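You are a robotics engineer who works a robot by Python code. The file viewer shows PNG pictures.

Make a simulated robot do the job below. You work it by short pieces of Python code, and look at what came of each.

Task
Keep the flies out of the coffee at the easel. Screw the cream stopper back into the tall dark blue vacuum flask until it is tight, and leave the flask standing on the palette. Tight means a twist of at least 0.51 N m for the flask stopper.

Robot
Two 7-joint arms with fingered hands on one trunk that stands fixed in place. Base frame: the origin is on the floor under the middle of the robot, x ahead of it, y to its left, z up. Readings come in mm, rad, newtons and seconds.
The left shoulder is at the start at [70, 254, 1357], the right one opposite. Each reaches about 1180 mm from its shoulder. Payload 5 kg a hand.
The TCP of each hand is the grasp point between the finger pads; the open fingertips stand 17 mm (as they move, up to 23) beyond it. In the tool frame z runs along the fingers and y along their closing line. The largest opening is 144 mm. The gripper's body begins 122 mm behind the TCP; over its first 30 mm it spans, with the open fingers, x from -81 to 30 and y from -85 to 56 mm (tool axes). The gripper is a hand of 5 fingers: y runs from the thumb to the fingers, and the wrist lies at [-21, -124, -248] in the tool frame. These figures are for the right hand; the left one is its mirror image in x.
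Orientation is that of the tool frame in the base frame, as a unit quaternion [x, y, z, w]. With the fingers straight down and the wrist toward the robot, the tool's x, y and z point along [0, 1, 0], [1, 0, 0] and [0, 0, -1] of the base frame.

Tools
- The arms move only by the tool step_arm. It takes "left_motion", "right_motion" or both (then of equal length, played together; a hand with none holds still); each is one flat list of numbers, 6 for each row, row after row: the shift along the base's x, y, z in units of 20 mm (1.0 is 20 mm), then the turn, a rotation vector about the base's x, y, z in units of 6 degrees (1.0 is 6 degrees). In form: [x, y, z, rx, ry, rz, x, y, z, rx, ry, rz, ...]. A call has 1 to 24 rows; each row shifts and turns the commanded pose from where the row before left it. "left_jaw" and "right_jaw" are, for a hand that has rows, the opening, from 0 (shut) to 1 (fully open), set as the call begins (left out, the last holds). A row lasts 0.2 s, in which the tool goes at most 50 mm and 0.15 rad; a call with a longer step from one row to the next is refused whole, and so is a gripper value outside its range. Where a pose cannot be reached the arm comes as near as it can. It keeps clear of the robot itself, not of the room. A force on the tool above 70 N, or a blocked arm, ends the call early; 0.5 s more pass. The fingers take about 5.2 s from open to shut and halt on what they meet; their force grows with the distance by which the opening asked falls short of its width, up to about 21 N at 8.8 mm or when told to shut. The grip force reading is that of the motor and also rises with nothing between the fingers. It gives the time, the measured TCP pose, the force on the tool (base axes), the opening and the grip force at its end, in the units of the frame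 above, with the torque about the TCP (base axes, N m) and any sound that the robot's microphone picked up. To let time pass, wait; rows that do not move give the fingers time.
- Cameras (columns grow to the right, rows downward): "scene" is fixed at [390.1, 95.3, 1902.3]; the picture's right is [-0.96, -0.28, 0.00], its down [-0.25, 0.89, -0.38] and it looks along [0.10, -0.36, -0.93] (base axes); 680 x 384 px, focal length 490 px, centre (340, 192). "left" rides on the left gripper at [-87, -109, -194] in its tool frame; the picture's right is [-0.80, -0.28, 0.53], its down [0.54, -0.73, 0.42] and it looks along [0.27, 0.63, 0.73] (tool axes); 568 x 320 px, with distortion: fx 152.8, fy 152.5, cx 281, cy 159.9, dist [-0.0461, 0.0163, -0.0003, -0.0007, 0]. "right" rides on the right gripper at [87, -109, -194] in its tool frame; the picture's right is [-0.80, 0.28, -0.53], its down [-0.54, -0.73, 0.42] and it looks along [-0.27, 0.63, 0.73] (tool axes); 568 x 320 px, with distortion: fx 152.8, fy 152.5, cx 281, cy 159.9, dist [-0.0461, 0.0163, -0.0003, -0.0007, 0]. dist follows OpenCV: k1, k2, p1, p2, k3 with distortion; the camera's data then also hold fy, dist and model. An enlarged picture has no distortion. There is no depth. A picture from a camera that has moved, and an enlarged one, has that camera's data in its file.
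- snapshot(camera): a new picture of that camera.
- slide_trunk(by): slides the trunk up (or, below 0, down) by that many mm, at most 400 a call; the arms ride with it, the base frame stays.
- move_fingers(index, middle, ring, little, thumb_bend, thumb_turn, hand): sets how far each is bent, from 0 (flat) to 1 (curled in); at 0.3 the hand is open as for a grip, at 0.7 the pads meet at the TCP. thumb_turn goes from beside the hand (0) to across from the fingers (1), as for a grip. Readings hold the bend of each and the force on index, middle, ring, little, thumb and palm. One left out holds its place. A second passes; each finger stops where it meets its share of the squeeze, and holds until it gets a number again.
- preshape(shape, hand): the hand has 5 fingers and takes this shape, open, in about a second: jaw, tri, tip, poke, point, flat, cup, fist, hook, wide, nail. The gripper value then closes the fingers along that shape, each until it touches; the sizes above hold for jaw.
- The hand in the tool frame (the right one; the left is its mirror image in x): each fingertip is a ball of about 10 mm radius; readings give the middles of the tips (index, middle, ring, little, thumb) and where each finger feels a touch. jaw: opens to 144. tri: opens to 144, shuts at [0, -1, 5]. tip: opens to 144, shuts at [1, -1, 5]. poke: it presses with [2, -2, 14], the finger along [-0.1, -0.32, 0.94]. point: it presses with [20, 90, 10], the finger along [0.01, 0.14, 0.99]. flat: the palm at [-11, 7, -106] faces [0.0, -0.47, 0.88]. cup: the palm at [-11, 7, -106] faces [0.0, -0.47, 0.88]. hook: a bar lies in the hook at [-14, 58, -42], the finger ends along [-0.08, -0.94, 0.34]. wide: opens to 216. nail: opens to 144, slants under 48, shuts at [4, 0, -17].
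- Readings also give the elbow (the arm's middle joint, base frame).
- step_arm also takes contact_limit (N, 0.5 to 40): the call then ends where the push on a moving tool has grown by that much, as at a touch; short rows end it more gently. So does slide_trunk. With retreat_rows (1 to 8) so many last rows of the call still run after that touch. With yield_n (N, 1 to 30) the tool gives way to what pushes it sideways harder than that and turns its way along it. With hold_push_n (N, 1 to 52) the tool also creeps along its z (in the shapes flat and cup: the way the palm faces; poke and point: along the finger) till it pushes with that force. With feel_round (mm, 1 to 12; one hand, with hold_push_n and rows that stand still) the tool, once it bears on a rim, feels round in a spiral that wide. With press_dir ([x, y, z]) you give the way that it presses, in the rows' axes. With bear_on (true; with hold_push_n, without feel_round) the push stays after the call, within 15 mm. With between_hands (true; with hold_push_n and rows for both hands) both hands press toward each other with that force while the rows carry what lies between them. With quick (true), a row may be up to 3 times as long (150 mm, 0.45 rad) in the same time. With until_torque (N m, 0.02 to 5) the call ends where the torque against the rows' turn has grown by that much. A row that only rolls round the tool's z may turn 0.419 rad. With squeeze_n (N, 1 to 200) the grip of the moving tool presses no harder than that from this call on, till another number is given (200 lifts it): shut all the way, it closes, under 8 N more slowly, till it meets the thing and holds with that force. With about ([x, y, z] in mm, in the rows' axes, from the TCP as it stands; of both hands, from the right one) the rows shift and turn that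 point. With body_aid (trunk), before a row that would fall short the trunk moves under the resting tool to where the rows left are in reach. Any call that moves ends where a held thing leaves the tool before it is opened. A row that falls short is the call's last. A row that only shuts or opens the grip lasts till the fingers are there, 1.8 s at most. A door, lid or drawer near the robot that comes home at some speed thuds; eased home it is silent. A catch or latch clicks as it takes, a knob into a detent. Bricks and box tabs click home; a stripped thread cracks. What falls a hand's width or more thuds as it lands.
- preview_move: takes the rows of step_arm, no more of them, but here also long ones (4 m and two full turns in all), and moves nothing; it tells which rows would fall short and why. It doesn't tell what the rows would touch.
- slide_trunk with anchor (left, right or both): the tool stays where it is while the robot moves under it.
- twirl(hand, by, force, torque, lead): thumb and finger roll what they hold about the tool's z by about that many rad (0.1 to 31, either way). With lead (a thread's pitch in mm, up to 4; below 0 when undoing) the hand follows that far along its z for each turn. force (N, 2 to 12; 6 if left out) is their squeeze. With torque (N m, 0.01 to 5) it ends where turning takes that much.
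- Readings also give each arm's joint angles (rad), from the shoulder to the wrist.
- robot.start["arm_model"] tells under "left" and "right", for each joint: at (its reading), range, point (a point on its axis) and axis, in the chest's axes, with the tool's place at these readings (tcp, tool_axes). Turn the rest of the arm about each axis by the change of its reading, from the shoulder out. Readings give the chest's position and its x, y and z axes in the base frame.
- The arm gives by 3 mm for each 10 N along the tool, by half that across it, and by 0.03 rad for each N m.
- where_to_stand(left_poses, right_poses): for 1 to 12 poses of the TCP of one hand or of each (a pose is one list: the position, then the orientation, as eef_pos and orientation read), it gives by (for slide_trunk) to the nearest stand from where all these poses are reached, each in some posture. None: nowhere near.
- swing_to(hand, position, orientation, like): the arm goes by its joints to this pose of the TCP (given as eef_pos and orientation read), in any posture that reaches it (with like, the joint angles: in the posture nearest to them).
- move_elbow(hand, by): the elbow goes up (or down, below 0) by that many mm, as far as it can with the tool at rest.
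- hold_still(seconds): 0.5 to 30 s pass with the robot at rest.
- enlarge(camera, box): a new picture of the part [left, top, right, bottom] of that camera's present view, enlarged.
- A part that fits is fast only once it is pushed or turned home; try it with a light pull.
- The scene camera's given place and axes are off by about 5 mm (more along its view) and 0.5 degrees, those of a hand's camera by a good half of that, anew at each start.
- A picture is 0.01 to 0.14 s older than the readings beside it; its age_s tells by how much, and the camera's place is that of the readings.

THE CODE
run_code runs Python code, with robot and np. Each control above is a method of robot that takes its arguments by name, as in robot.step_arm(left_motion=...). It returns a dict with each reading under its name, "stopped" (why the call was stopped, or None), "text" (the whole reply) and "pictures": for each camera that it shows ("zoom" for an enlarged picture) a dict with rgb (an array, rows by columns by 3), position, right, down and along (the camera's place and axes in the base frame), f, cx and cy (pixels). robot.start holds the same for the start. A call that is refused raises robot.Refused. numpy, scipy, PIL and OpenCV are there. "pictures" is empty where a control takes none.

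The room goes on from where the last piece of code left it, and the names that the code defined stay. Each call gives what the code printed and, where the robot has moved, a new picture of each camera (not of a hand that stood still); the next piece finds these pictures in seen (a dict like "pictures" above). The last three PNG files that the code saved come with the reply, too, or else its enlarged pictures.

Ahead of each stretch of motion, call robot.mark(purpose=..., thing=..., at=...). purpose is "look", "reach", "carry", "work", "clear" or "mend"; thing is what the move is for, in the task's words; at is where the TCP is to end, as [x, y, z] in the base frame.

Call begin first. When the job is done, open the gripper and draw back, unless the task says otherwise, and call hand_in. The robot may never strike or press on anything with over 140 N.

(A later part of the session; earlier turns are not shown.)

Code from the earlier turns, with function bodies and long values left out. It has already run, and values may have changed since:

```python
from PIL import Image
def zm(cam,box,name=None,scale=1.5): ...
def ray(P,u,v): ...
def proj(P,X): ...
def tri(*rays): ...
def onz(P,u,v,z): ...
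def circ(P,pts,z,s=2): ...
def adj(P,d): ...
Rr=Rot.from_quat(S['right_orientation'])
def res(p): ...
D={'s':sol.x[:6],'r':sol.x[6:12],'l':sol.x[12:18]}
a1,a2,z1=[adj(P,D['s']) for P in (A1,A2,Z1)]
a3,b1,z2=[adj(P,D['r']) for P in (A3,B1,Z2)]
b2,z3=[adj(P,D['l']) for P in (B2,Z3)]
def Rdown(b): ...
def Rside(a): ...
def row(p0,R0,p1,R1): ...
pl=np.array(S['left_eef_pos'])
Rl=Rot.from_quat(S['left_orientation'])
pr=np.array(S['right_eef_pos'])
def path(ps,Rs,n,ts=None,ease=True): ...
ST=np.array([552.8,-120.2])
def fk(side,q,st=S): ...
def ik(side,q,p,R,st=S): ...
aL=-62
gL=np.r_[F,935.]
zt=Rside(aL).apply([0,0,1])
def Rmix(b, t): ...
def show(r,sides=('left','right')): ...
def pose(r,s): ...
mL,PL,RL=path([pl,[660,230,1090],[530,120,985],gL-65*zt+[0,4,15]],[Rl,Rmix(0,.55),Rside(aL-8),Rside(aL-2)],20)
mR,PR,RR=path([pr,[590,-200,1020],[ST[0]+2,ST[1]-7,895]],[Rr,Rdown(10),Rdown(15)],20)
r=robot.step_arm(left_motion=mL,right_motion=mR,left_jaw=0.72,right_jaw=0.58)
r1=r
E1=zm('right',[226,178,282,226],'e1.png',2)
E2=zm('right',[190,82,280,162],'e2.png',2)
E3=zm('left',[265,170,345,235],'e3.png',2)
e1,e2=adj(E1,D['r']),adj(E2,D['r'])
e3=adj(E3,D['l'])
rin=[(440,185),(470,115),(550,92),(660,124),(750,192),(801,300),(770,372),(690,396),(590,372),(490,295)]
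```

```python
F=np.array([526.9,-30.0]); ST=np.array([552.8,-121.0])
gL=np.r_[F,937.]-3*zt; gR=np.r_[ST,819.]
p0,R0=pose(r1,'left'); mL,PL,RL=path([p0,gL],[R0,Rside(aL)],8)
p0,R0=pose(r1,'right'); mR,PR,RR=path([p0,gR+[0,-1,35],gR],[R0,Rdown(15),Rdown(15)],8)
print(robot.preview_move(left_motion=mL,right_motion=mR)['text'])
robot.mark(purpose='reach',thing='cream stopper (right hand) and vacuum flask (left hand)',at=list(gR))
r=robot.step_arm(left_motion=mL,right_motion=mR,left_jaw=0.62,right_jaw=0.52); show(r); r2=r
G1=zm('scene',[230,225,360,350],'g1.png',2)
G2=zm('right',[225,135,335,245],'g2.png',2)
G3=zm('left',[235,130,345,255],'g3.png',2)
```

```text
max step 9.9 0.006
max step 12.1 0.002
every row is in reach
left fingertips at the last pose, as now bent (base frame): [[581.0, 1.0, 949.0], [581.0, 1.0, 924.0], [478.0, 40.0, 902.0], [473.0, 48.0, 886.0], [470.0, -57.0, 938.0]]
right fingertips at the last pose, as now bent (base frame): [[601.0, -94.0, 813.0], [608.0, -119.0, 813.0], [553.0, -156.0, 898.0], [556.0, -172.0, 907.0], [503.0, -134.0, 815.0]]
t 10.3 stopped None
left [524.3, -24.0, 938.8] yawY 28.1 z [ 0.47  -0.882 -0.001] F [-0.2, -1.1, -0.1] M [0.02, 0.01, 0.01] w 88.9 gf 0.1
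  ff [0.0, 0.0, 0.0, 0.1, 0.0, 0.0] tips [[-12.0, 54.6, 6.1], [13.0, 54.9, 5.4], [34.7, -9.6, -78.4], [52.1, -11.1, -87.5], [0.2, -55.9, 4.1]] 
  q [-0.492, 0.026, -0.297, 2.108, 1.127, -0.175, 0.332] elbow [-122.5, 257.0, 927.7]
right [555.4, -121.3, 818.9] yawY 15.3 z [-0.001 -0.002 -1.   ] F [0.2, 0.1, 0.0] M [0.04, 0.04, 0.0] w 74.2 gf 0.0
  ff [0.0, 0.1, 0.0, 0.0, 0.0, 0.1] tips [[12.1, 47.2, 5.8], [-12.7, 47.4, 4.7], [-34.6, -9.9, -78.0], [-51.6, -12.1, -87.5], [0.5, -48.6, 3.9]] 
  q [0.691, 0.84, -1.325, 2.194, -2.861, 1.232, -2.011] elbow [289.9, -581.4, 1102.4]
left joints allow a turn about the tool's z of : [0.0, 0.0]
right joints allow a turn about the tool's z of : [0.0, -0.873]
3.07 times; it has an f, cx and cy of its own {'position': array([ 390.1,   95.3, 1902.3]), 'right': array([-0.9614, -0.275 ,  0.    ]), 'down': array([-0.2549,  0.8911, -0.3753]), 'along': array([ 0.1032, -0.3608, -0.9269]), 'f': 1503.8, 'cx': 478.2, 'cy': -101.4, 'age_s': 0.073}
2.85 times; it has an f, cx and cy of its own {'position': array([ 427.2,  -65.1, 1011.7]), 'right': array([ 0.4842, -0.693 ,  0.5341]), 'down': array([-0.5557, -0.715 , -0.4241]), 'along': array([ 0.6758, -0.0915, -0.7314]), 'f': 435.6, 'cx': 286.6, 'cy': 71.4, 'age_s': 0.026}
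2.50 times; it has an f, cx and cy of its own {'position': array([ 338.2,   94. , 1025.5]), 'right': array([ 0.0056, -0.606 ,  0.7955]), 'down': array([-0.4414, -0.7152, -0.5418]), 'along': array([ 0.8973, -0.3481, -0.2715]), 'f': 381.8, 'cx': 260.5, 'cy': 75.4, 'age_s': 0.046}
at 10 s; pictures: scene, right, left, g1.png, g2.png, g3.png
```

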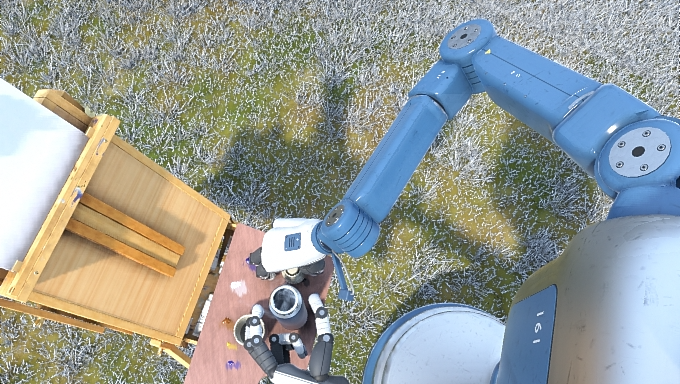

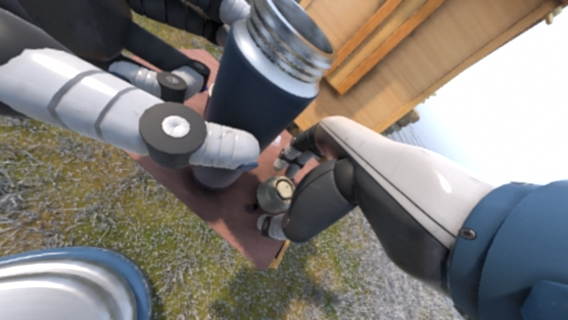

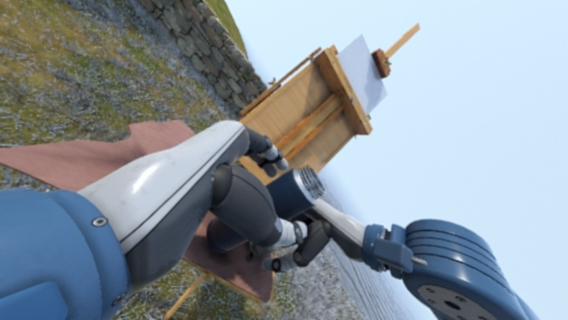

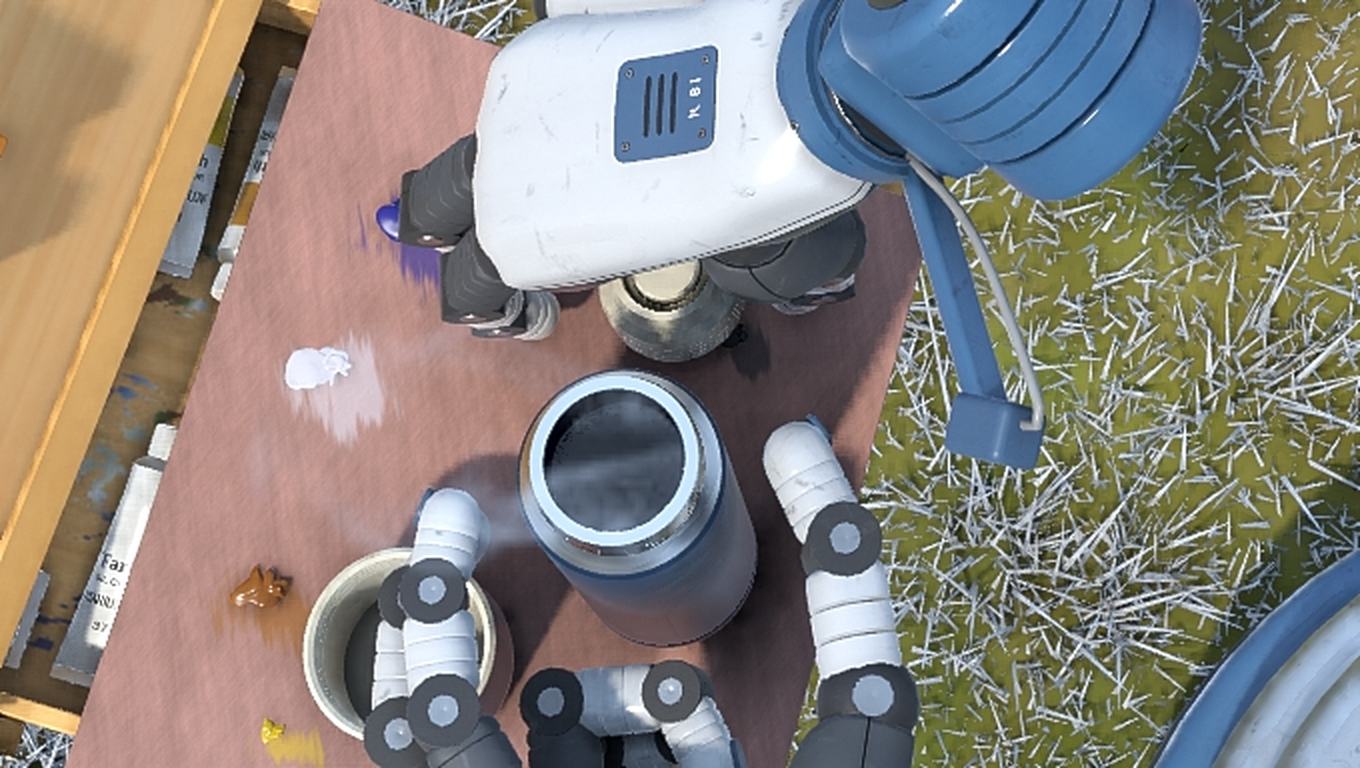

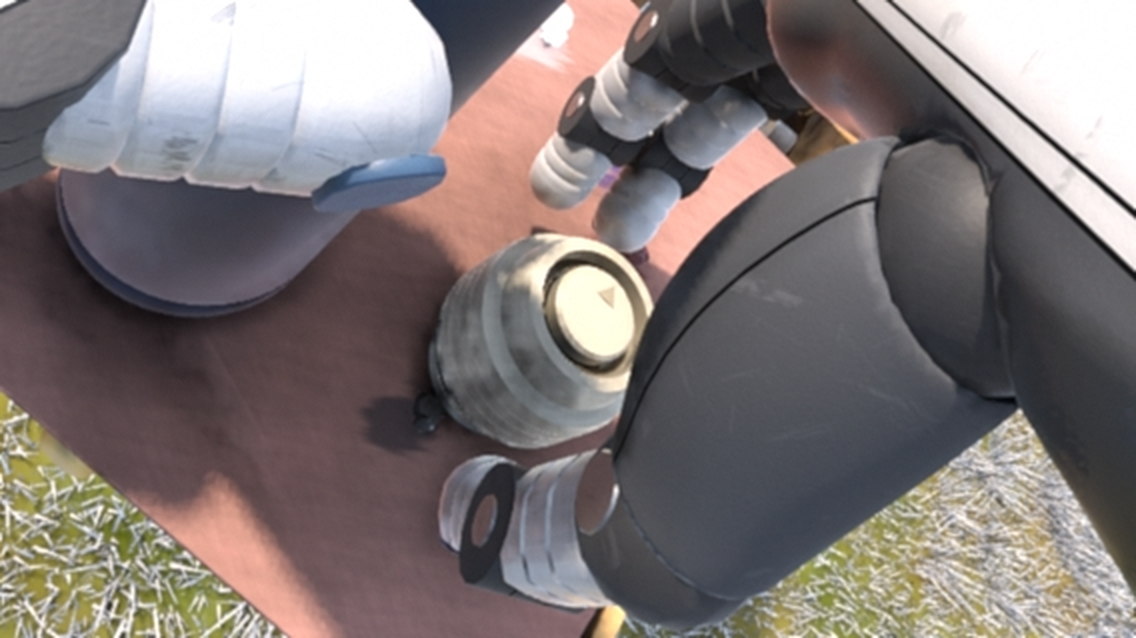

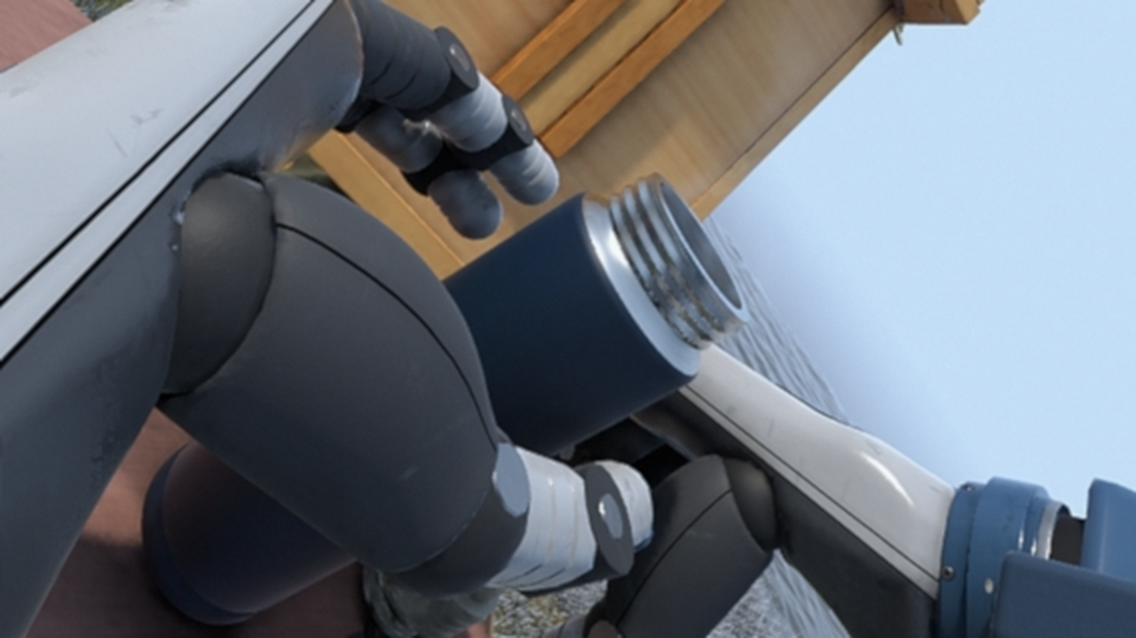

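```python
from PIL import ImageDraw
def ring(c,rad,z,n=48,R=None,p=None):
    t=np.linspace(0,2*np.pi,n); X=np.c_[c[0]+rad*np.cos(t),c[1]+rad*np.sin(t),np.full(n,z)]
    return X if R is None else R.apply(X)+p
def tipsW(r,s):
    p,R=pose(r,s); return R.apply(np.array(r[s+'_fingertips']))+p
def overlay(P,name,rings=(),pts=(),s=2):
    im=Image.fromarray(P['rgb'].astype(np.uint8)); im=im.resize((im.width*s,im.height*s),Image.LANCZOS); d=ImageDraw.Draw(im)
    for X in rings: d.line([tuple(x) for x in proj(P,X)*s],fill=(0,255,0),width=1)
    for X in pts:
        u,v=proj(P,X)[0]*s; rr=10*P['f']/((X-P['position'])@P['along'])*s
        if rr>0: d.ellipse([u-rr,v-rr,u+rr,v+rr],outline=(255,0,0))
    im.save(name)
rg=[ring(F,21.5,990),ring(F,32.6,963),ring(F,33,785),ring(ST,26.3,800),ring(ST,26.2,825),ring(ST,19.3,838)]
pt=list(tipsW(r2,'left')[[0,1,4]])+list(tipsW(r2,'right')[[0,1,4]])
overlay(adj(G1,D['s']),'g1.png',rg,pt);overlay(adj(G2,D['r']),'g2.png',rg,pt);overlay(adj(G3,D['l']),'g3.png',rg,pt)
for s,X in (('left',np.r_[F,938]),('right',np.r_[ST,813])):
    p,R=pose(r2,s); print(s,R.inv().apply(X-p).round(1))
```

```text
left [ 0.8 -0.5  6.5]
right [ 1.  -2.4  5.9]
at 10 s; pictures: g1.png, g2.png, g3.png
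```

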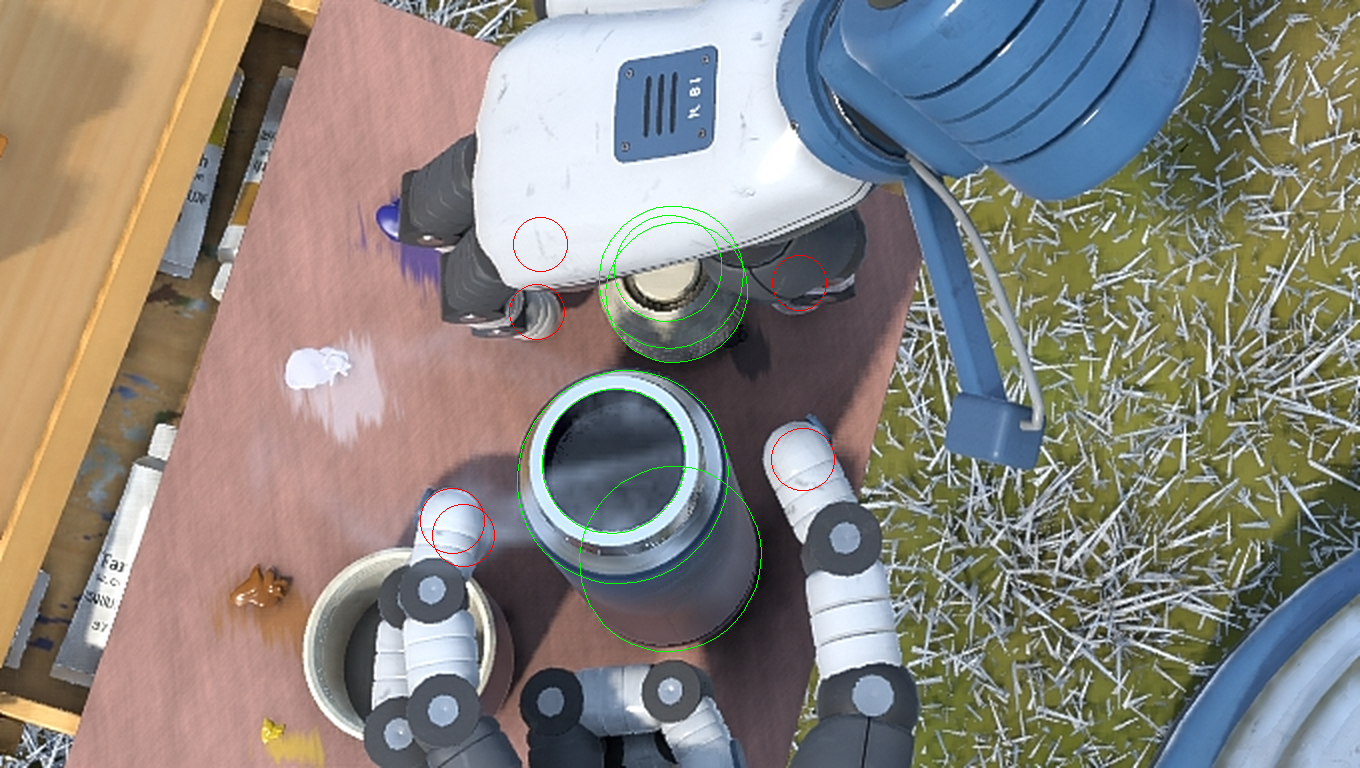

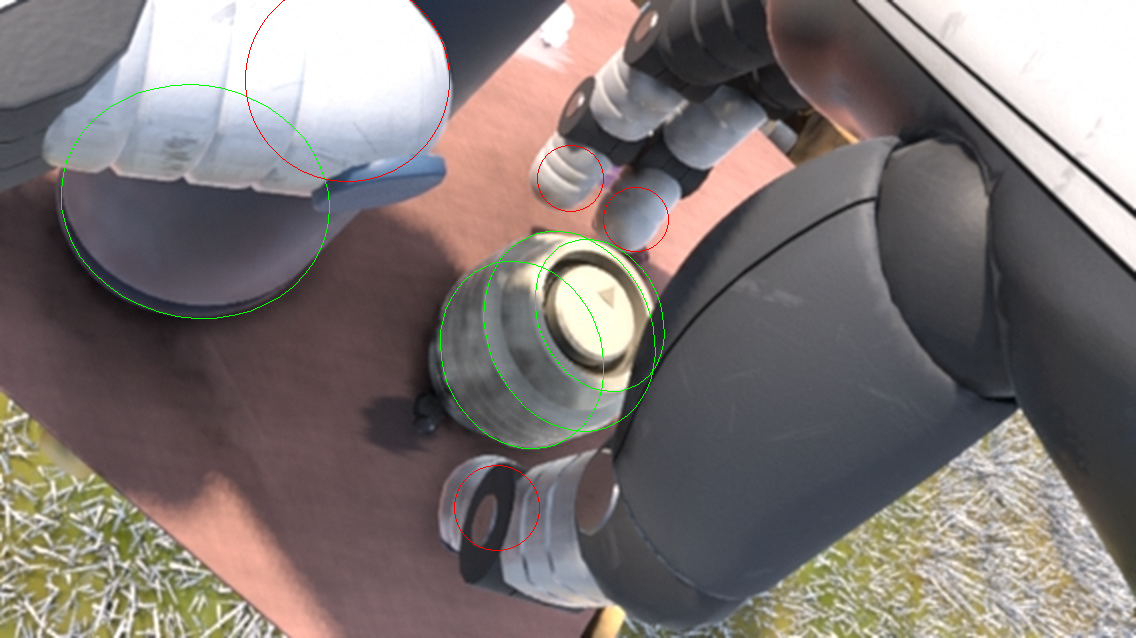

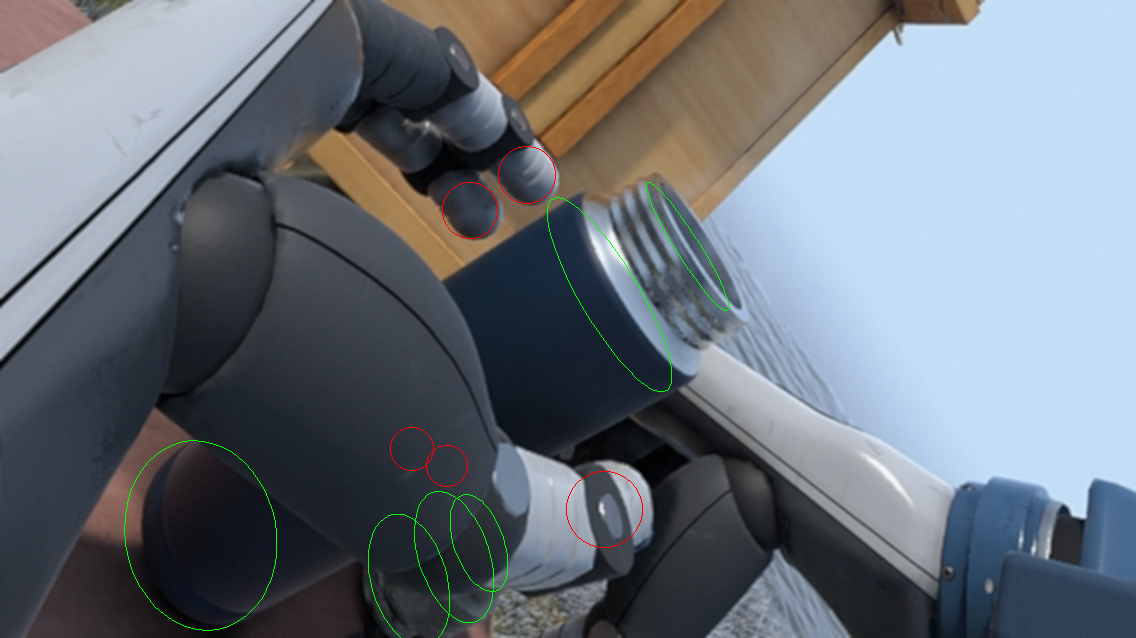

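```python
dl=Rside(aL).apply([0,-1.2,2.5]); dr=Rdown(15).apply([1,-2.4,0.5])
mL=(list(dl/40)+[0,0,0])*2+[0]*6*7; mR=(list(dr/40)+[0,0,0])*2+[0]*6*7
r=robot.step_arm(left_motion=mL,right_motion=mR,left_jaw=0,right_jaw=0); show(r); r3=r
G1=zm('scene',[230,225,360,350]);G2=zm('right',[225,135,335,245]);G3=zm('left',[235,130,345,255])
pt=list(tipsW(r,'left')[[0,1,4]])+list(tipsW(r,'right')[[0,1,4]])
overlay(adj(G1,D['s']),'g1.png',rg,pt);overlay(adj(G2,D['r']),'g2.png',rg,pt);overlay(adj(G3,D['l']),'g3.png',rg,pt)
```

```text
t 12.8 stopped None
left [524.8, -26.9, 936.4] yawY 28.1 z [ 0.471 -0.882 -0.002] F [1.1, -0.2, 0.7] M [-0.01, 0.02, 0.01] w 57.4 gf 20.7
  ff [9.7, 9.8, 0.0, 0.0, 19.1, 0.0] tips [[-11.9, 38.3, 5.1], [12.2, 38.9, 5.8], [36.1, -9.1, -91.0], [51.9, -8.6, -98.0], [0.6, -41.7, 4.2]] 
  q [-0.492, 0.021, -0.298, 2.107, 1.124, -0.175, 0.332] elbow [-122.4, 255.3, 928.2]
right [551.8, -121.0, 818.7] yawY 15.3 z [-0.001 -0.002 -1.   ] F [0.2, 0.6, -0.1] M [-0.01, -0.03, 0.01] w 43.0 gf 20.7
  ff [10.1, 9.8, 0.0, 0.0, 19.1, 0.0] tips [[11.3, 30.3, 6.1], [-12.0, 30.3, 5.4], [-35.2, -7.7, -90.0], [-52.1, -7.6, -97.8], [-0.3, -35.2, 3.7]] 
  q [0.763, 0.852, -1.41, 2.201, -2.861, 1.222, -1.953] elbow [303.2, -581.5, 1120.1]
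left_mean force : [0.29, -0.09, 0.1]
left_touch : [[-12.1, 31.2, 5.9], [12.3, 31.8, 6.4], None, None, [0.3, -32.9, 3.2]]
right_mean force : [-0.16, 0.11, 0.07]
right_touch : [[9.2, 22.8, 6.5], [-8.7, 22.8, 5.0], None, None, [-0.5, -26.8, 3.8]]
left joints allow a turn about the tool's z of : [0.0, 0.0]
right joints allow a turn about the tool's z of : [0.0, -0.873]
3.07 times; it has an f, cx and cy of its own {'position': array([ 390.1,   95.3, 1902.3]), 'right': array([-0.9614, -0.275 ,  0.    ]), 'down': array([-0.2549,  0.8911, -0.3753]), 'along': array([ 0.1032, -0.3608, -0.9269]), 'f': 1503.8, 'cx': 478.2, 'cy': -101.4, 'age_s': 0.07}
2.85 times; it has an f, cx and cy of its own {'position': array([ 424.8,  -66.1, 1011.5]), 'right': array([ 0.4836, -0.6929,  0.5348]), 'down': array([-0.5571, -0.7149, -0.4226]), 'along': array([ 0.6752, -0.0936, -0.7317]), 'f': 435.6, 'cx': 286.6, 'cy': 71.4, 'age_s': 0.023}
2.50 times; it has an f, cx and cy of its own {'position': array([ 337.5,   92.5, 1025.7]), 'right': array([ 0.004 , -0.6062,  0.7953]), 'down': array([-0.4407, -0.715 , -0.5428]), 'along': array([ 0.8976, -0.3483, -0.27  ]), 'f': 381.8, 'cx': 260.5, 'cy': 75.4, 'age_s': 0.043}
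at 13 s; pictures: scene, right, left, g1.png, g2.png, g3.png
```

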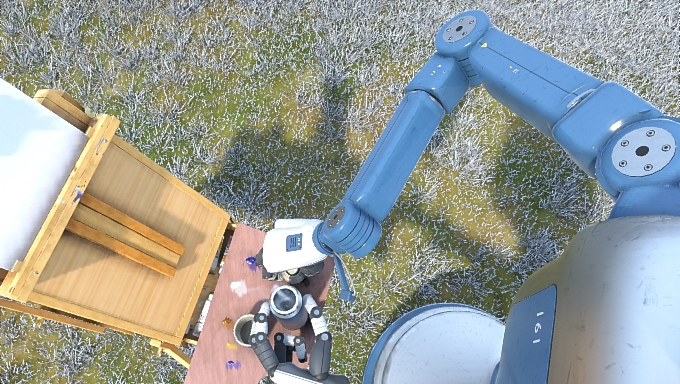

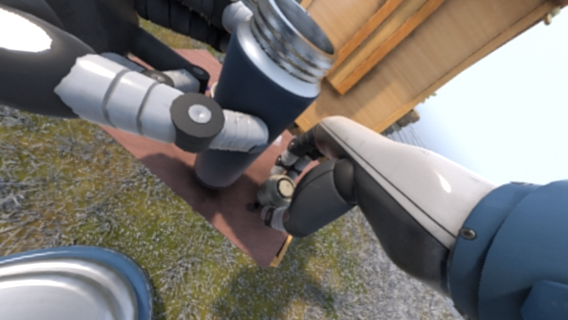

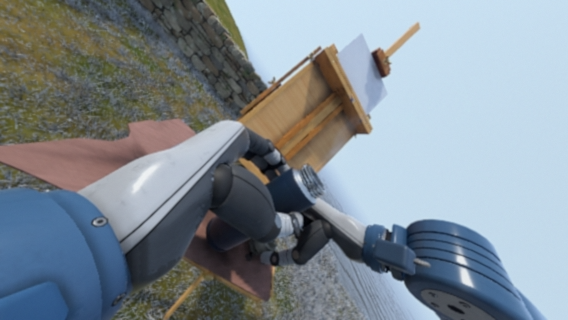

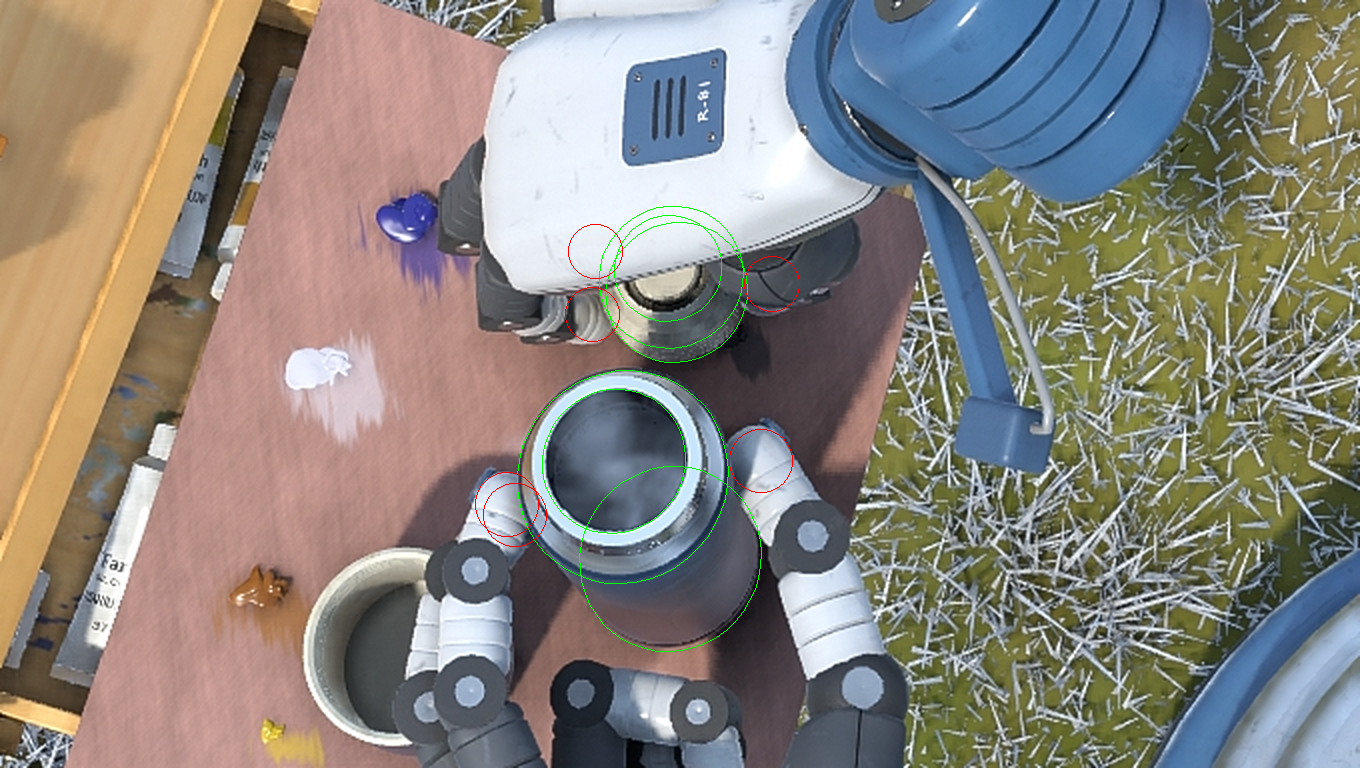

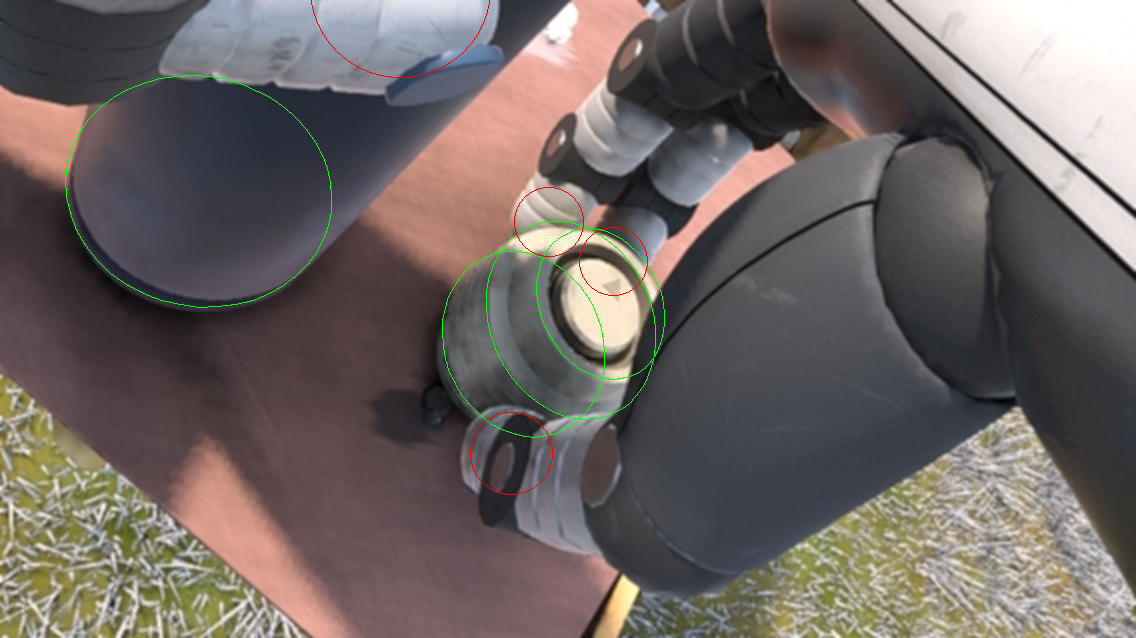

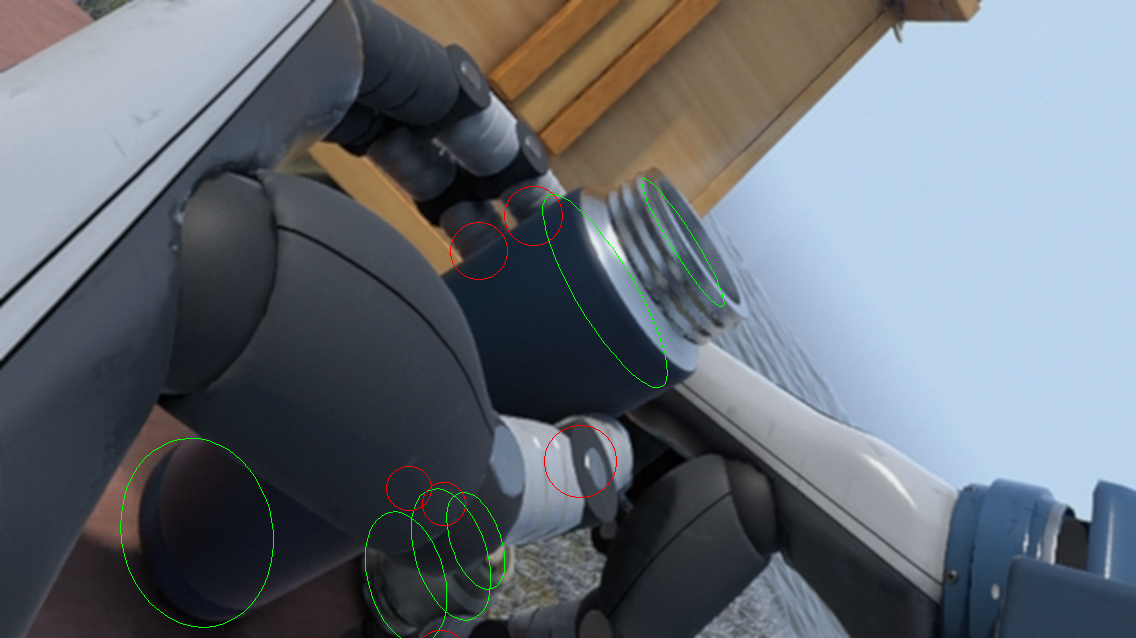

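```python
F=np.array([526.2,-30.6]); cS=np.array([0.2,-1.2,0])
p0,R0=pose(r3,'right')
for b in (45,60,75,90):
    tgt=np.r_[F,1043]-Rdown(b).apply(cS)
    mR,PR,RR=path([p0,p0+[0,-2,60],p0+[0,-2,170],[548,-104,1046],[532,-50,1056],tgt],[R0,R0,Rdown(15+(b-15)*.2),Rdown(15+(b-15)*.55),Rdown(15+(b-15)*.9),Rdown(b)],15)
    print(b,robot.preview_move(right_motion=mR+[0,0,-1.3,0,0,0]+[0,0,0,0,0,-9]*8)['text'].split('\n')[0])
```

```text
max step 27.4 0.067
45 right hand would fall short: row 23, 24 (row 23: joint 3, 7 at its end (1 is at the shoulder); short by 1.0 mm and 0.925 rad; another posture of the arm reaches the last pose; with body_aid the robot looks for a place from which the rows are in reach)
max step 28.2 0.097
60 right hand would fall short: row 23, 24 (row 23: joint 3, 7 at its end (1 is at the shoulder); short by 1.0 mm and 0.663 rad; another posture of the arm reaches the last pose; with body_aid the robot looks for a place from which the rows are in reach)
max step 28.8 0.124
75 right hand would fall short: row 23, 24 (row 23: joint 3, 7 at its end (1 is at the shoulder); short by 1.0 mm and 0.401 rad; another posture of the arm reaches the last pose; with body_aid the robot looks for a place from which the rows are in reach)
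max step 29.1 0.15
90 right hand would fall short: row 12, 13, 14, 15, 16, 17, 24 (row 12: joint 7 at its end (1 is at the shoulder); short by 7.0 mm and 0.052 rad; another posture of the arm reaches the last pose; with body_aid the robot looks for a place from which the rows are in reach)
at 13 s; pictures: scene
```

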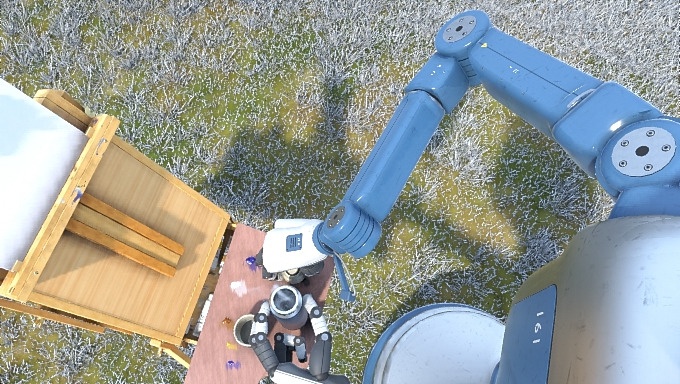

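```python
b=65
tgt=np.r_[F,1042]-Rdown(b).apply(cS)
mR,PR,RR=path([p0,p0+[0,-2,60],p0+[0,-2,170],[548,-104,1044],[532,-50,1054],tgt],[R0,R0,Rdown(15+(b-15)*.2),Rdown(15+(b-15)*.55),Rdown(15+(b-15)*.9),Rdown(b)],16)
print(robot.preview_move(right_motion=mR)['text'])
robot.mark(purpose='carry',thing='cream stopper',at=[float(tgt[0]),float(tgt[1]),1015])
r=robot.step_arm(right_motion=mR); show(r); r4=r
H1=zm('scene',[245,262,335,332],'h1.png',2);H2=zm('right',[240,155,315,225],'h2.png',2);H3=zm('left',[280,135,365,210],'h3.png',2)
```

```text
max step 26.5 0.1
every row is in reach
right fingertips at the last pose, as now bent (base frame): [[528.0, 4.0, 1036.0], [550.0, -6.0, 1037.0], [554.0, -51.0, 1132.0], [570.0, -58.0, 1140.0], [512.0, -60.0, 1038.0]]
t 16.4 stopped None
left [524.7, -26.8, 936.3] yawY 28.1 z [ 0.471 -0.882 -0.002] F [0.8, 0.2, -0.1] M [0.02, -0.03, -0.02] w 57.5 gf 20.8
  ff [9.6, 9.8, 0.1, 0.0, 19.3, 0.0] tips [[-11.9, 38.3, 5.1], [11.8, 37.7, 6.8], [34.6, -7.2, -93.1], [51.4, -8.1, -100.5], [0.6, -41.7, 4.2]] 
  q [-0.494, 0.021, -0.298, 2.107, 1.124, -0.175, 0.332] elbow [-122.4, 255.3, 928.2]
right [525.1, -30.7, 1042.1] yawY 64.8 z [ 0.006  0.001 -1.   ] F [0.3, 0.1, -0.4] M [-0.03, 0.01, 0.03] w 42.6 gf 20.6
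  ff [10.5, 10.2, 0.0, 0.0, 20.0, 0.0] tips [[11.3, 30.3, 6.1], [-12.0, 30.3, 5.4], [-36.2, -6.2, -93.1], [-52.1, -7.1, -99.8], [-0.3, -35.2, 3.7]] 
  q [1.164, 0.806, -1.29, 2.297, -2.0, 1.124, -2.813] elbow [394.6, -567.1, 1228.9]
left_touch : [[-12.4, 31.1, 5.4], [12.4, 31.0, 6.4], None, None, [0.6, -32.2, 3.1]]
right_touch : [[10.2, 24.2, 6.2], [-9.1, 23.4, 4.9], None, None, [-0.9, -26.6, 3.1]]
right joints allow a turn about the tool's z of : [5.934, -0.175]
5.49 times; it has an f, cx and cy of its own {'position': array([ 390.1,   95.3, 1902.3]), 'right': array([-0.9614, -0.275 ,  0.    ]), 'down': array([-0.2549,  0.8911, -0.3753]), 'along': array([ 0.1032, -0.3608, -0.9269]), 'f': 2685.4, 'cx': 614.3, 'cy': -384.0, 'age_s': 0.058}
4.50 times; it has an f, cx and cy of its own {'position': array([ 401.6,  -91.3, 1234.8]), 'right': array([ 0.8392, -0.0823,  0.5376]), 'down': array([ 0.1825, -0.8885, -0.421 ]), 'along': array([ 0.5123,  0.4514, -0.7306]), 'f': 688.1, 'cx': 299.7, 'cy': 22.0, 'age_s': 0.045}
4.18 times; it has an f, cx and cy of its own {'position': array([ 337.6,   92.7, 1025.7]), 'right': array([ 0.0039, -0.606 ,  0.7955]), 'down': array([-0.4413, -0.7149, -0.5424]), 'along': array([ 0.8973, -0.3489, -0.2702]), 'f': 638.2, 'cx': 107.4, 'cy': 105.5, 'age_s': 0.031}
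at 16 s; pictures: scene, right, h1.png, h2.png, h3.png
```

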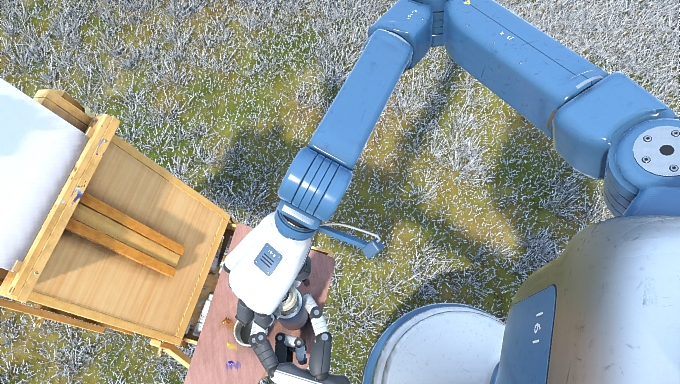

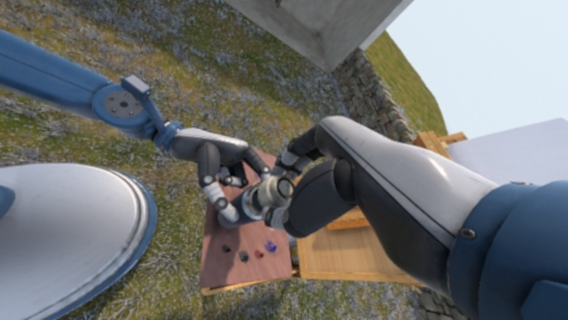

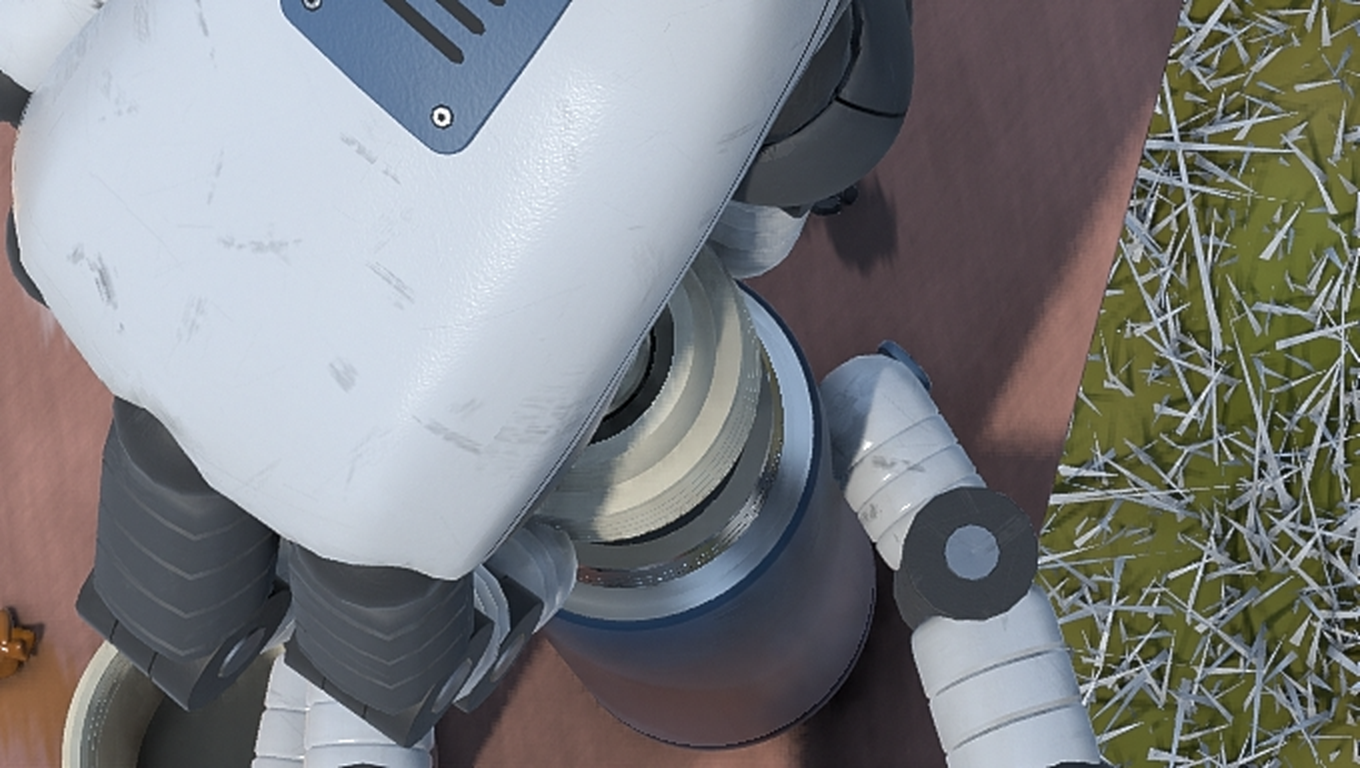

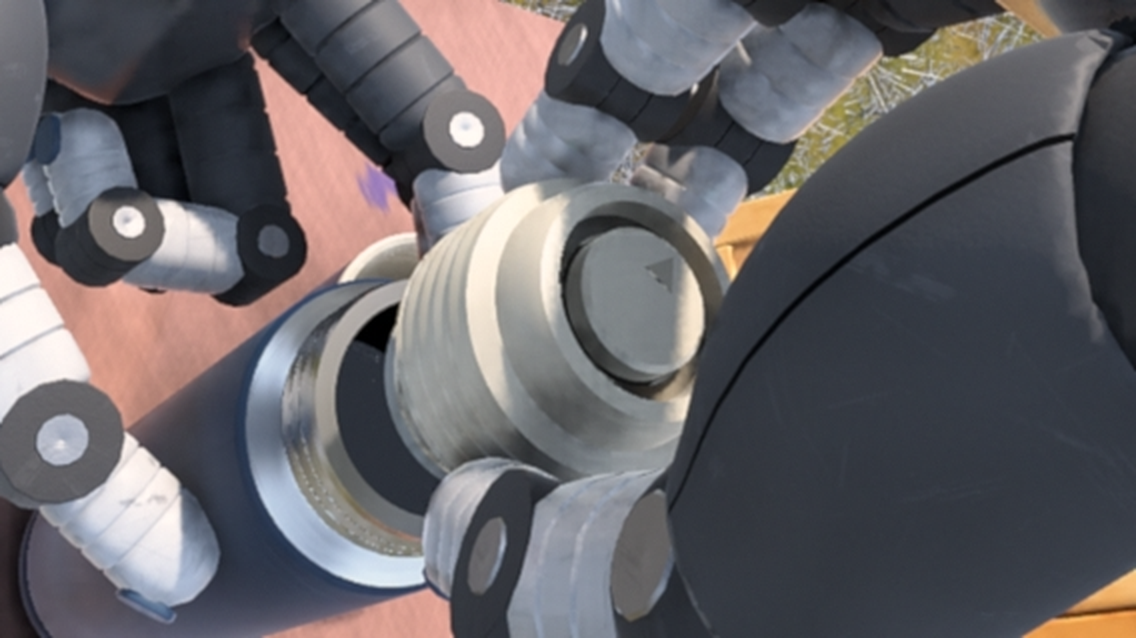

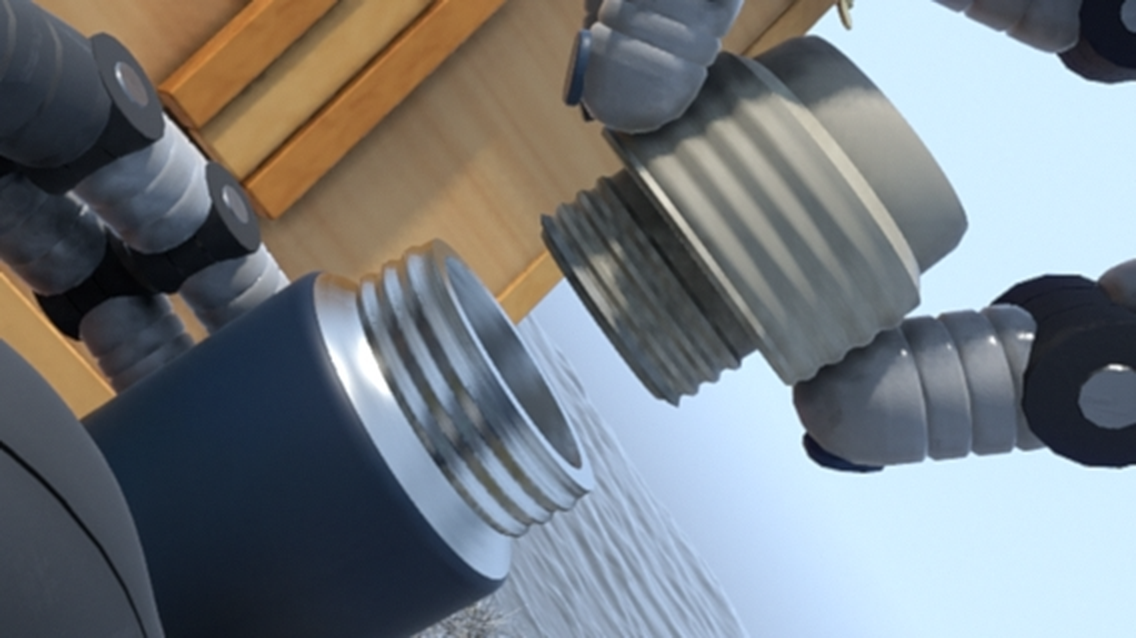

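```python
h1,h2,h3=adj(H1,D['s']),adj(H2,D['r']),adj(H3,D['l'])
def lat(P,a,b,c=None,s=2):
    c=F if c is None else c
    o,d1=ray(P,a[0]/s,a[1]/s);_,d2=ray(P,b[0]/s,b[1]/s)
    L=np.linalg.norm(c-o[:2]); az0=np.arctan2(*(c-o[:2])[::-1])
    z1_,z2_=np.arctan2(d1[1],d1[0]),np.arctan2(d2[1],d2[0]); h=abs(z1_-z2_)/2
    return dict(off=round(L*((z1_+z2_)/2-az0),2),r=round(L*np.sin(h),2),z=[round(o[2]+L*np.cos(h)*d[2]/np.linalg.norm(d[:2]),1) for d in (d1,d2)])
for n,a,b_ in [('rim',(436,239),(591,489)),('rim in',(449,257),(579,469)),('shoulder',(314,272),(500,585)),('plug',(542,214),(677,406)),('skirt bot',(603,132),(792,386)),('skirt top',(727,52),(920,303)),('top',(812,35),(968,228))]:
    print(n,lat(h3,a,b_))
for z in (990,993,996): print(z,'R rim in',circ(h2,[(398,303),(360,328),(338,375),(336,420),(350,463),(385,500),(422,516)],z))
for z in (966,969,972): print(z,'R shoulder',circ(h2,[(330,290),(275,330),(248,400),(256,475),(295,545),(360,582),(420,587)],z),'S',circ(h1,[(745,290),(795,350),(814,440),(790,530),(720,598),(630,621),(570,612)],z))
for z in (1045,1048,1051): print(z,'R upper base',circ(h2,[(520,225),(497,285),(500,345),(525,400),(570,440),(630,454),(675,440)],z),'S',circ(h1,[(700,280),(720,350),(700,425),(650,472),(590,492)],z))
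for z in (1057,1060,1063): print(z,'R recess',circ(h2,[(620,202),(575,225),(560,285),(578,345),(625,390),(665,399),(722,290),(690,235)],z),'S',circ(h1,[(668,308),(674,345),(662,395),(630,430),(592,444)],z))
```

```text
rim {'off': np.float64(-1.21), 'r': np.float64(24.82), 'z': [np.float64(994.5), np.float64(994.1)]}
rim in {'off': np.float64(-1.28), 'r': np.float64(21.02), 'z': [np.float64(994.6), np.float64(994.1)]}
shoulder {'off': np.float64(-1.12), 'r': np.float64(31.44), 'z': [np.float64(972.9), np.float64(972.5)]}
plug {'off': np.float64(-1.79), 'r': np.float64(19.32), 'z': [np.float64(1012.1), np.float64(1013.3)]}
skirt bot {'off': np.float64(-1.61), 'r': np.float64(25.4), 'z': [np.float64(1028.0), np.float64(1030.1)]}
skirt top {'off': np.float64(-0.67), 'r': np.float64(24.67), 'z': [np.float64(1051.3), np.float64(1052.9)]}
top {'off': np.float64(-0.03), 'r': np.float64(19.05), 'z': [np.float64(1063.3), np.float64(1065.0)]}
990 R rim in (array([525.9, -31.1,  21.2]), np.float64(0.22))
993 R rim in (array([524.3, -31.9,  21. ]), np.float64(0.21))
996 R rim in (array([522.8, -32.6,  20.7]), np.float64(0.21))
966 R shoulder (array([528.3, -29.9,  31.9]), np.float64(0.42)) S (array([526.3, -30.7,  31.1]), np.float64(0.28))
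969 R shoulder (array([526.9, -30.6,  31.6]), np.float64(0.42)) S (array([525.9, -30.3,  31. ]), np.float64(0.28))
972 R shoulder (array([525.5, -31.3,  31.2]), np.float64(0.41)) S (array([525.4, -29.9,  30.9]), np.float64(0.27))
1045 R upper base (array([530.9, -29.3,  22.2]), np.float64(0.31)) S (array([526.5, -30.3,  21.4]), np.float64(0.13))
1048 R upper base (array([528.8, -30.3,  21.8]), np.float64(0.31)) S (array([526. , -29.9,  21.3]), np.float64(0.13))
1051 R upper base (array([526.8, -31.3,  21.5]), np.float64(0.3)) S (array([525.5, -29.5,  21.3]), np.float64(0.13))
1057 R recess (array([530. , -28.8,  16.3]), np.float64(0.27)) S (array([525.9, -29.3,  15. ]), np.float64(0.17))
1060 R recess (array([527.8, -29.9,  16. ]), np.float64(0.26)) S (array([525.4, -28.8,  15. ]), np.float64(0.17))
1063 R recess (array([525.6, -31. ,  15.7]), np.float64(0.26)) S (array([524.9, -28.4,  14.9]), np.float64(0.17))
at 16 s; pictures: none, as the robot has not moved
```

```python
u=np.array([np.cos(np.radians(60)),np.sin(np.radians(60)),0])
rv=np.cross(u,[0,0,1])*2.1   # brings a top that leans toward u upright
m=[]
for i in range(3): m+=[0,0,-4.5/20]+list(rv/3/6)
for i in range(7): m+=[0,0,-3.2/20,0,0,0]
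r=robot.step_arm(right_motion=m,contact_limit=4); show(r); r5=r
H3=zm('left',[280,135,365,210],'h3.png',2)
```

```text
t 18.8 stopped stopped in row 10 (right hand): the force on the tool changed by as much as was asked; the commanded pose now lies on the row's line, as far along as the tool got
left [524.9, -26.7, 936.3] yawY 28.1 z [ 0.471 -0.882 -0.002] F [1.3, 2.0, 0.7] M [0.0, 0.08, 0.01] w 57.2 gf 20.8
  ff [10.2, 10.2, 0.1, 0.0, 18.6, 0.0] tips [[-12.1, 39.6, 6.0], [11.8, 39.3, 6.1], [34.6, -7.2, -93.1], [51.4, -8.1, -100.5], [0.6, -41.7, 4.2]] 
  q [-0.492, 0.021, -0.298, 2.107, 1.124, -0.176, 0.332] elbow [-122.4, 255.3, 928.2]
right [525.8, -29.2, 1013.0] yawY 64.7 z [ 0.021  0.028 -0.999] F [-1.2, -2.5, 0.9] M [-0.1, 0.01, 0.05] w 42.6 gf 21.0
  ff [10.0, 10.1, 0.0, 0.1, 21.3, 0.0] tips [[11.3, 30.3, 6.1], [-12.0, 30.3, 5.4], [-36.2, -6.2, -93.1], [-52.1, -7.1, -99.8], [-0.3, -35.2, 3.7]] 
  q [1.101, 0.826, -1.307, 2.293, -2.073, 1.054, -2.827] elbow [380.5, -573.1, 1213.3]
left_touch : [[-12.2, 30.6, 6.6], [12.4, 31.2, 7.1], None, None, [0.3, -33.5, 3.5]]
right_touch : [[10.5, 23.0, 6.6], [-9.7, 23.1, 5.5], None, None, [0.6, -27.1, 3.8]]
right joints allow a turn about the tool's z of : [5.934, -0.175]
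stopped in row 10 (right hand) : the force on the tool changed by as much as was asked; the commanded pose now lies on the row's line, as far along as the tool got
4.18 times; it has an f, cx and cy of its own {'position': array([ 337.7,   92.8, 1025.7]), 'right': array([ 0.0038, -0.6063,  0.7952]), 'down': array([-0.4411, -0.7147, -0.5428]), 'along': array([ 0.8974, -0.3487, -0.2701]), 'f': 638.2, 'cx': 107.4, 'cy': 105.5, 'age_s': 0.031}
at 19 s; pictures: scene, right, h3.png
```

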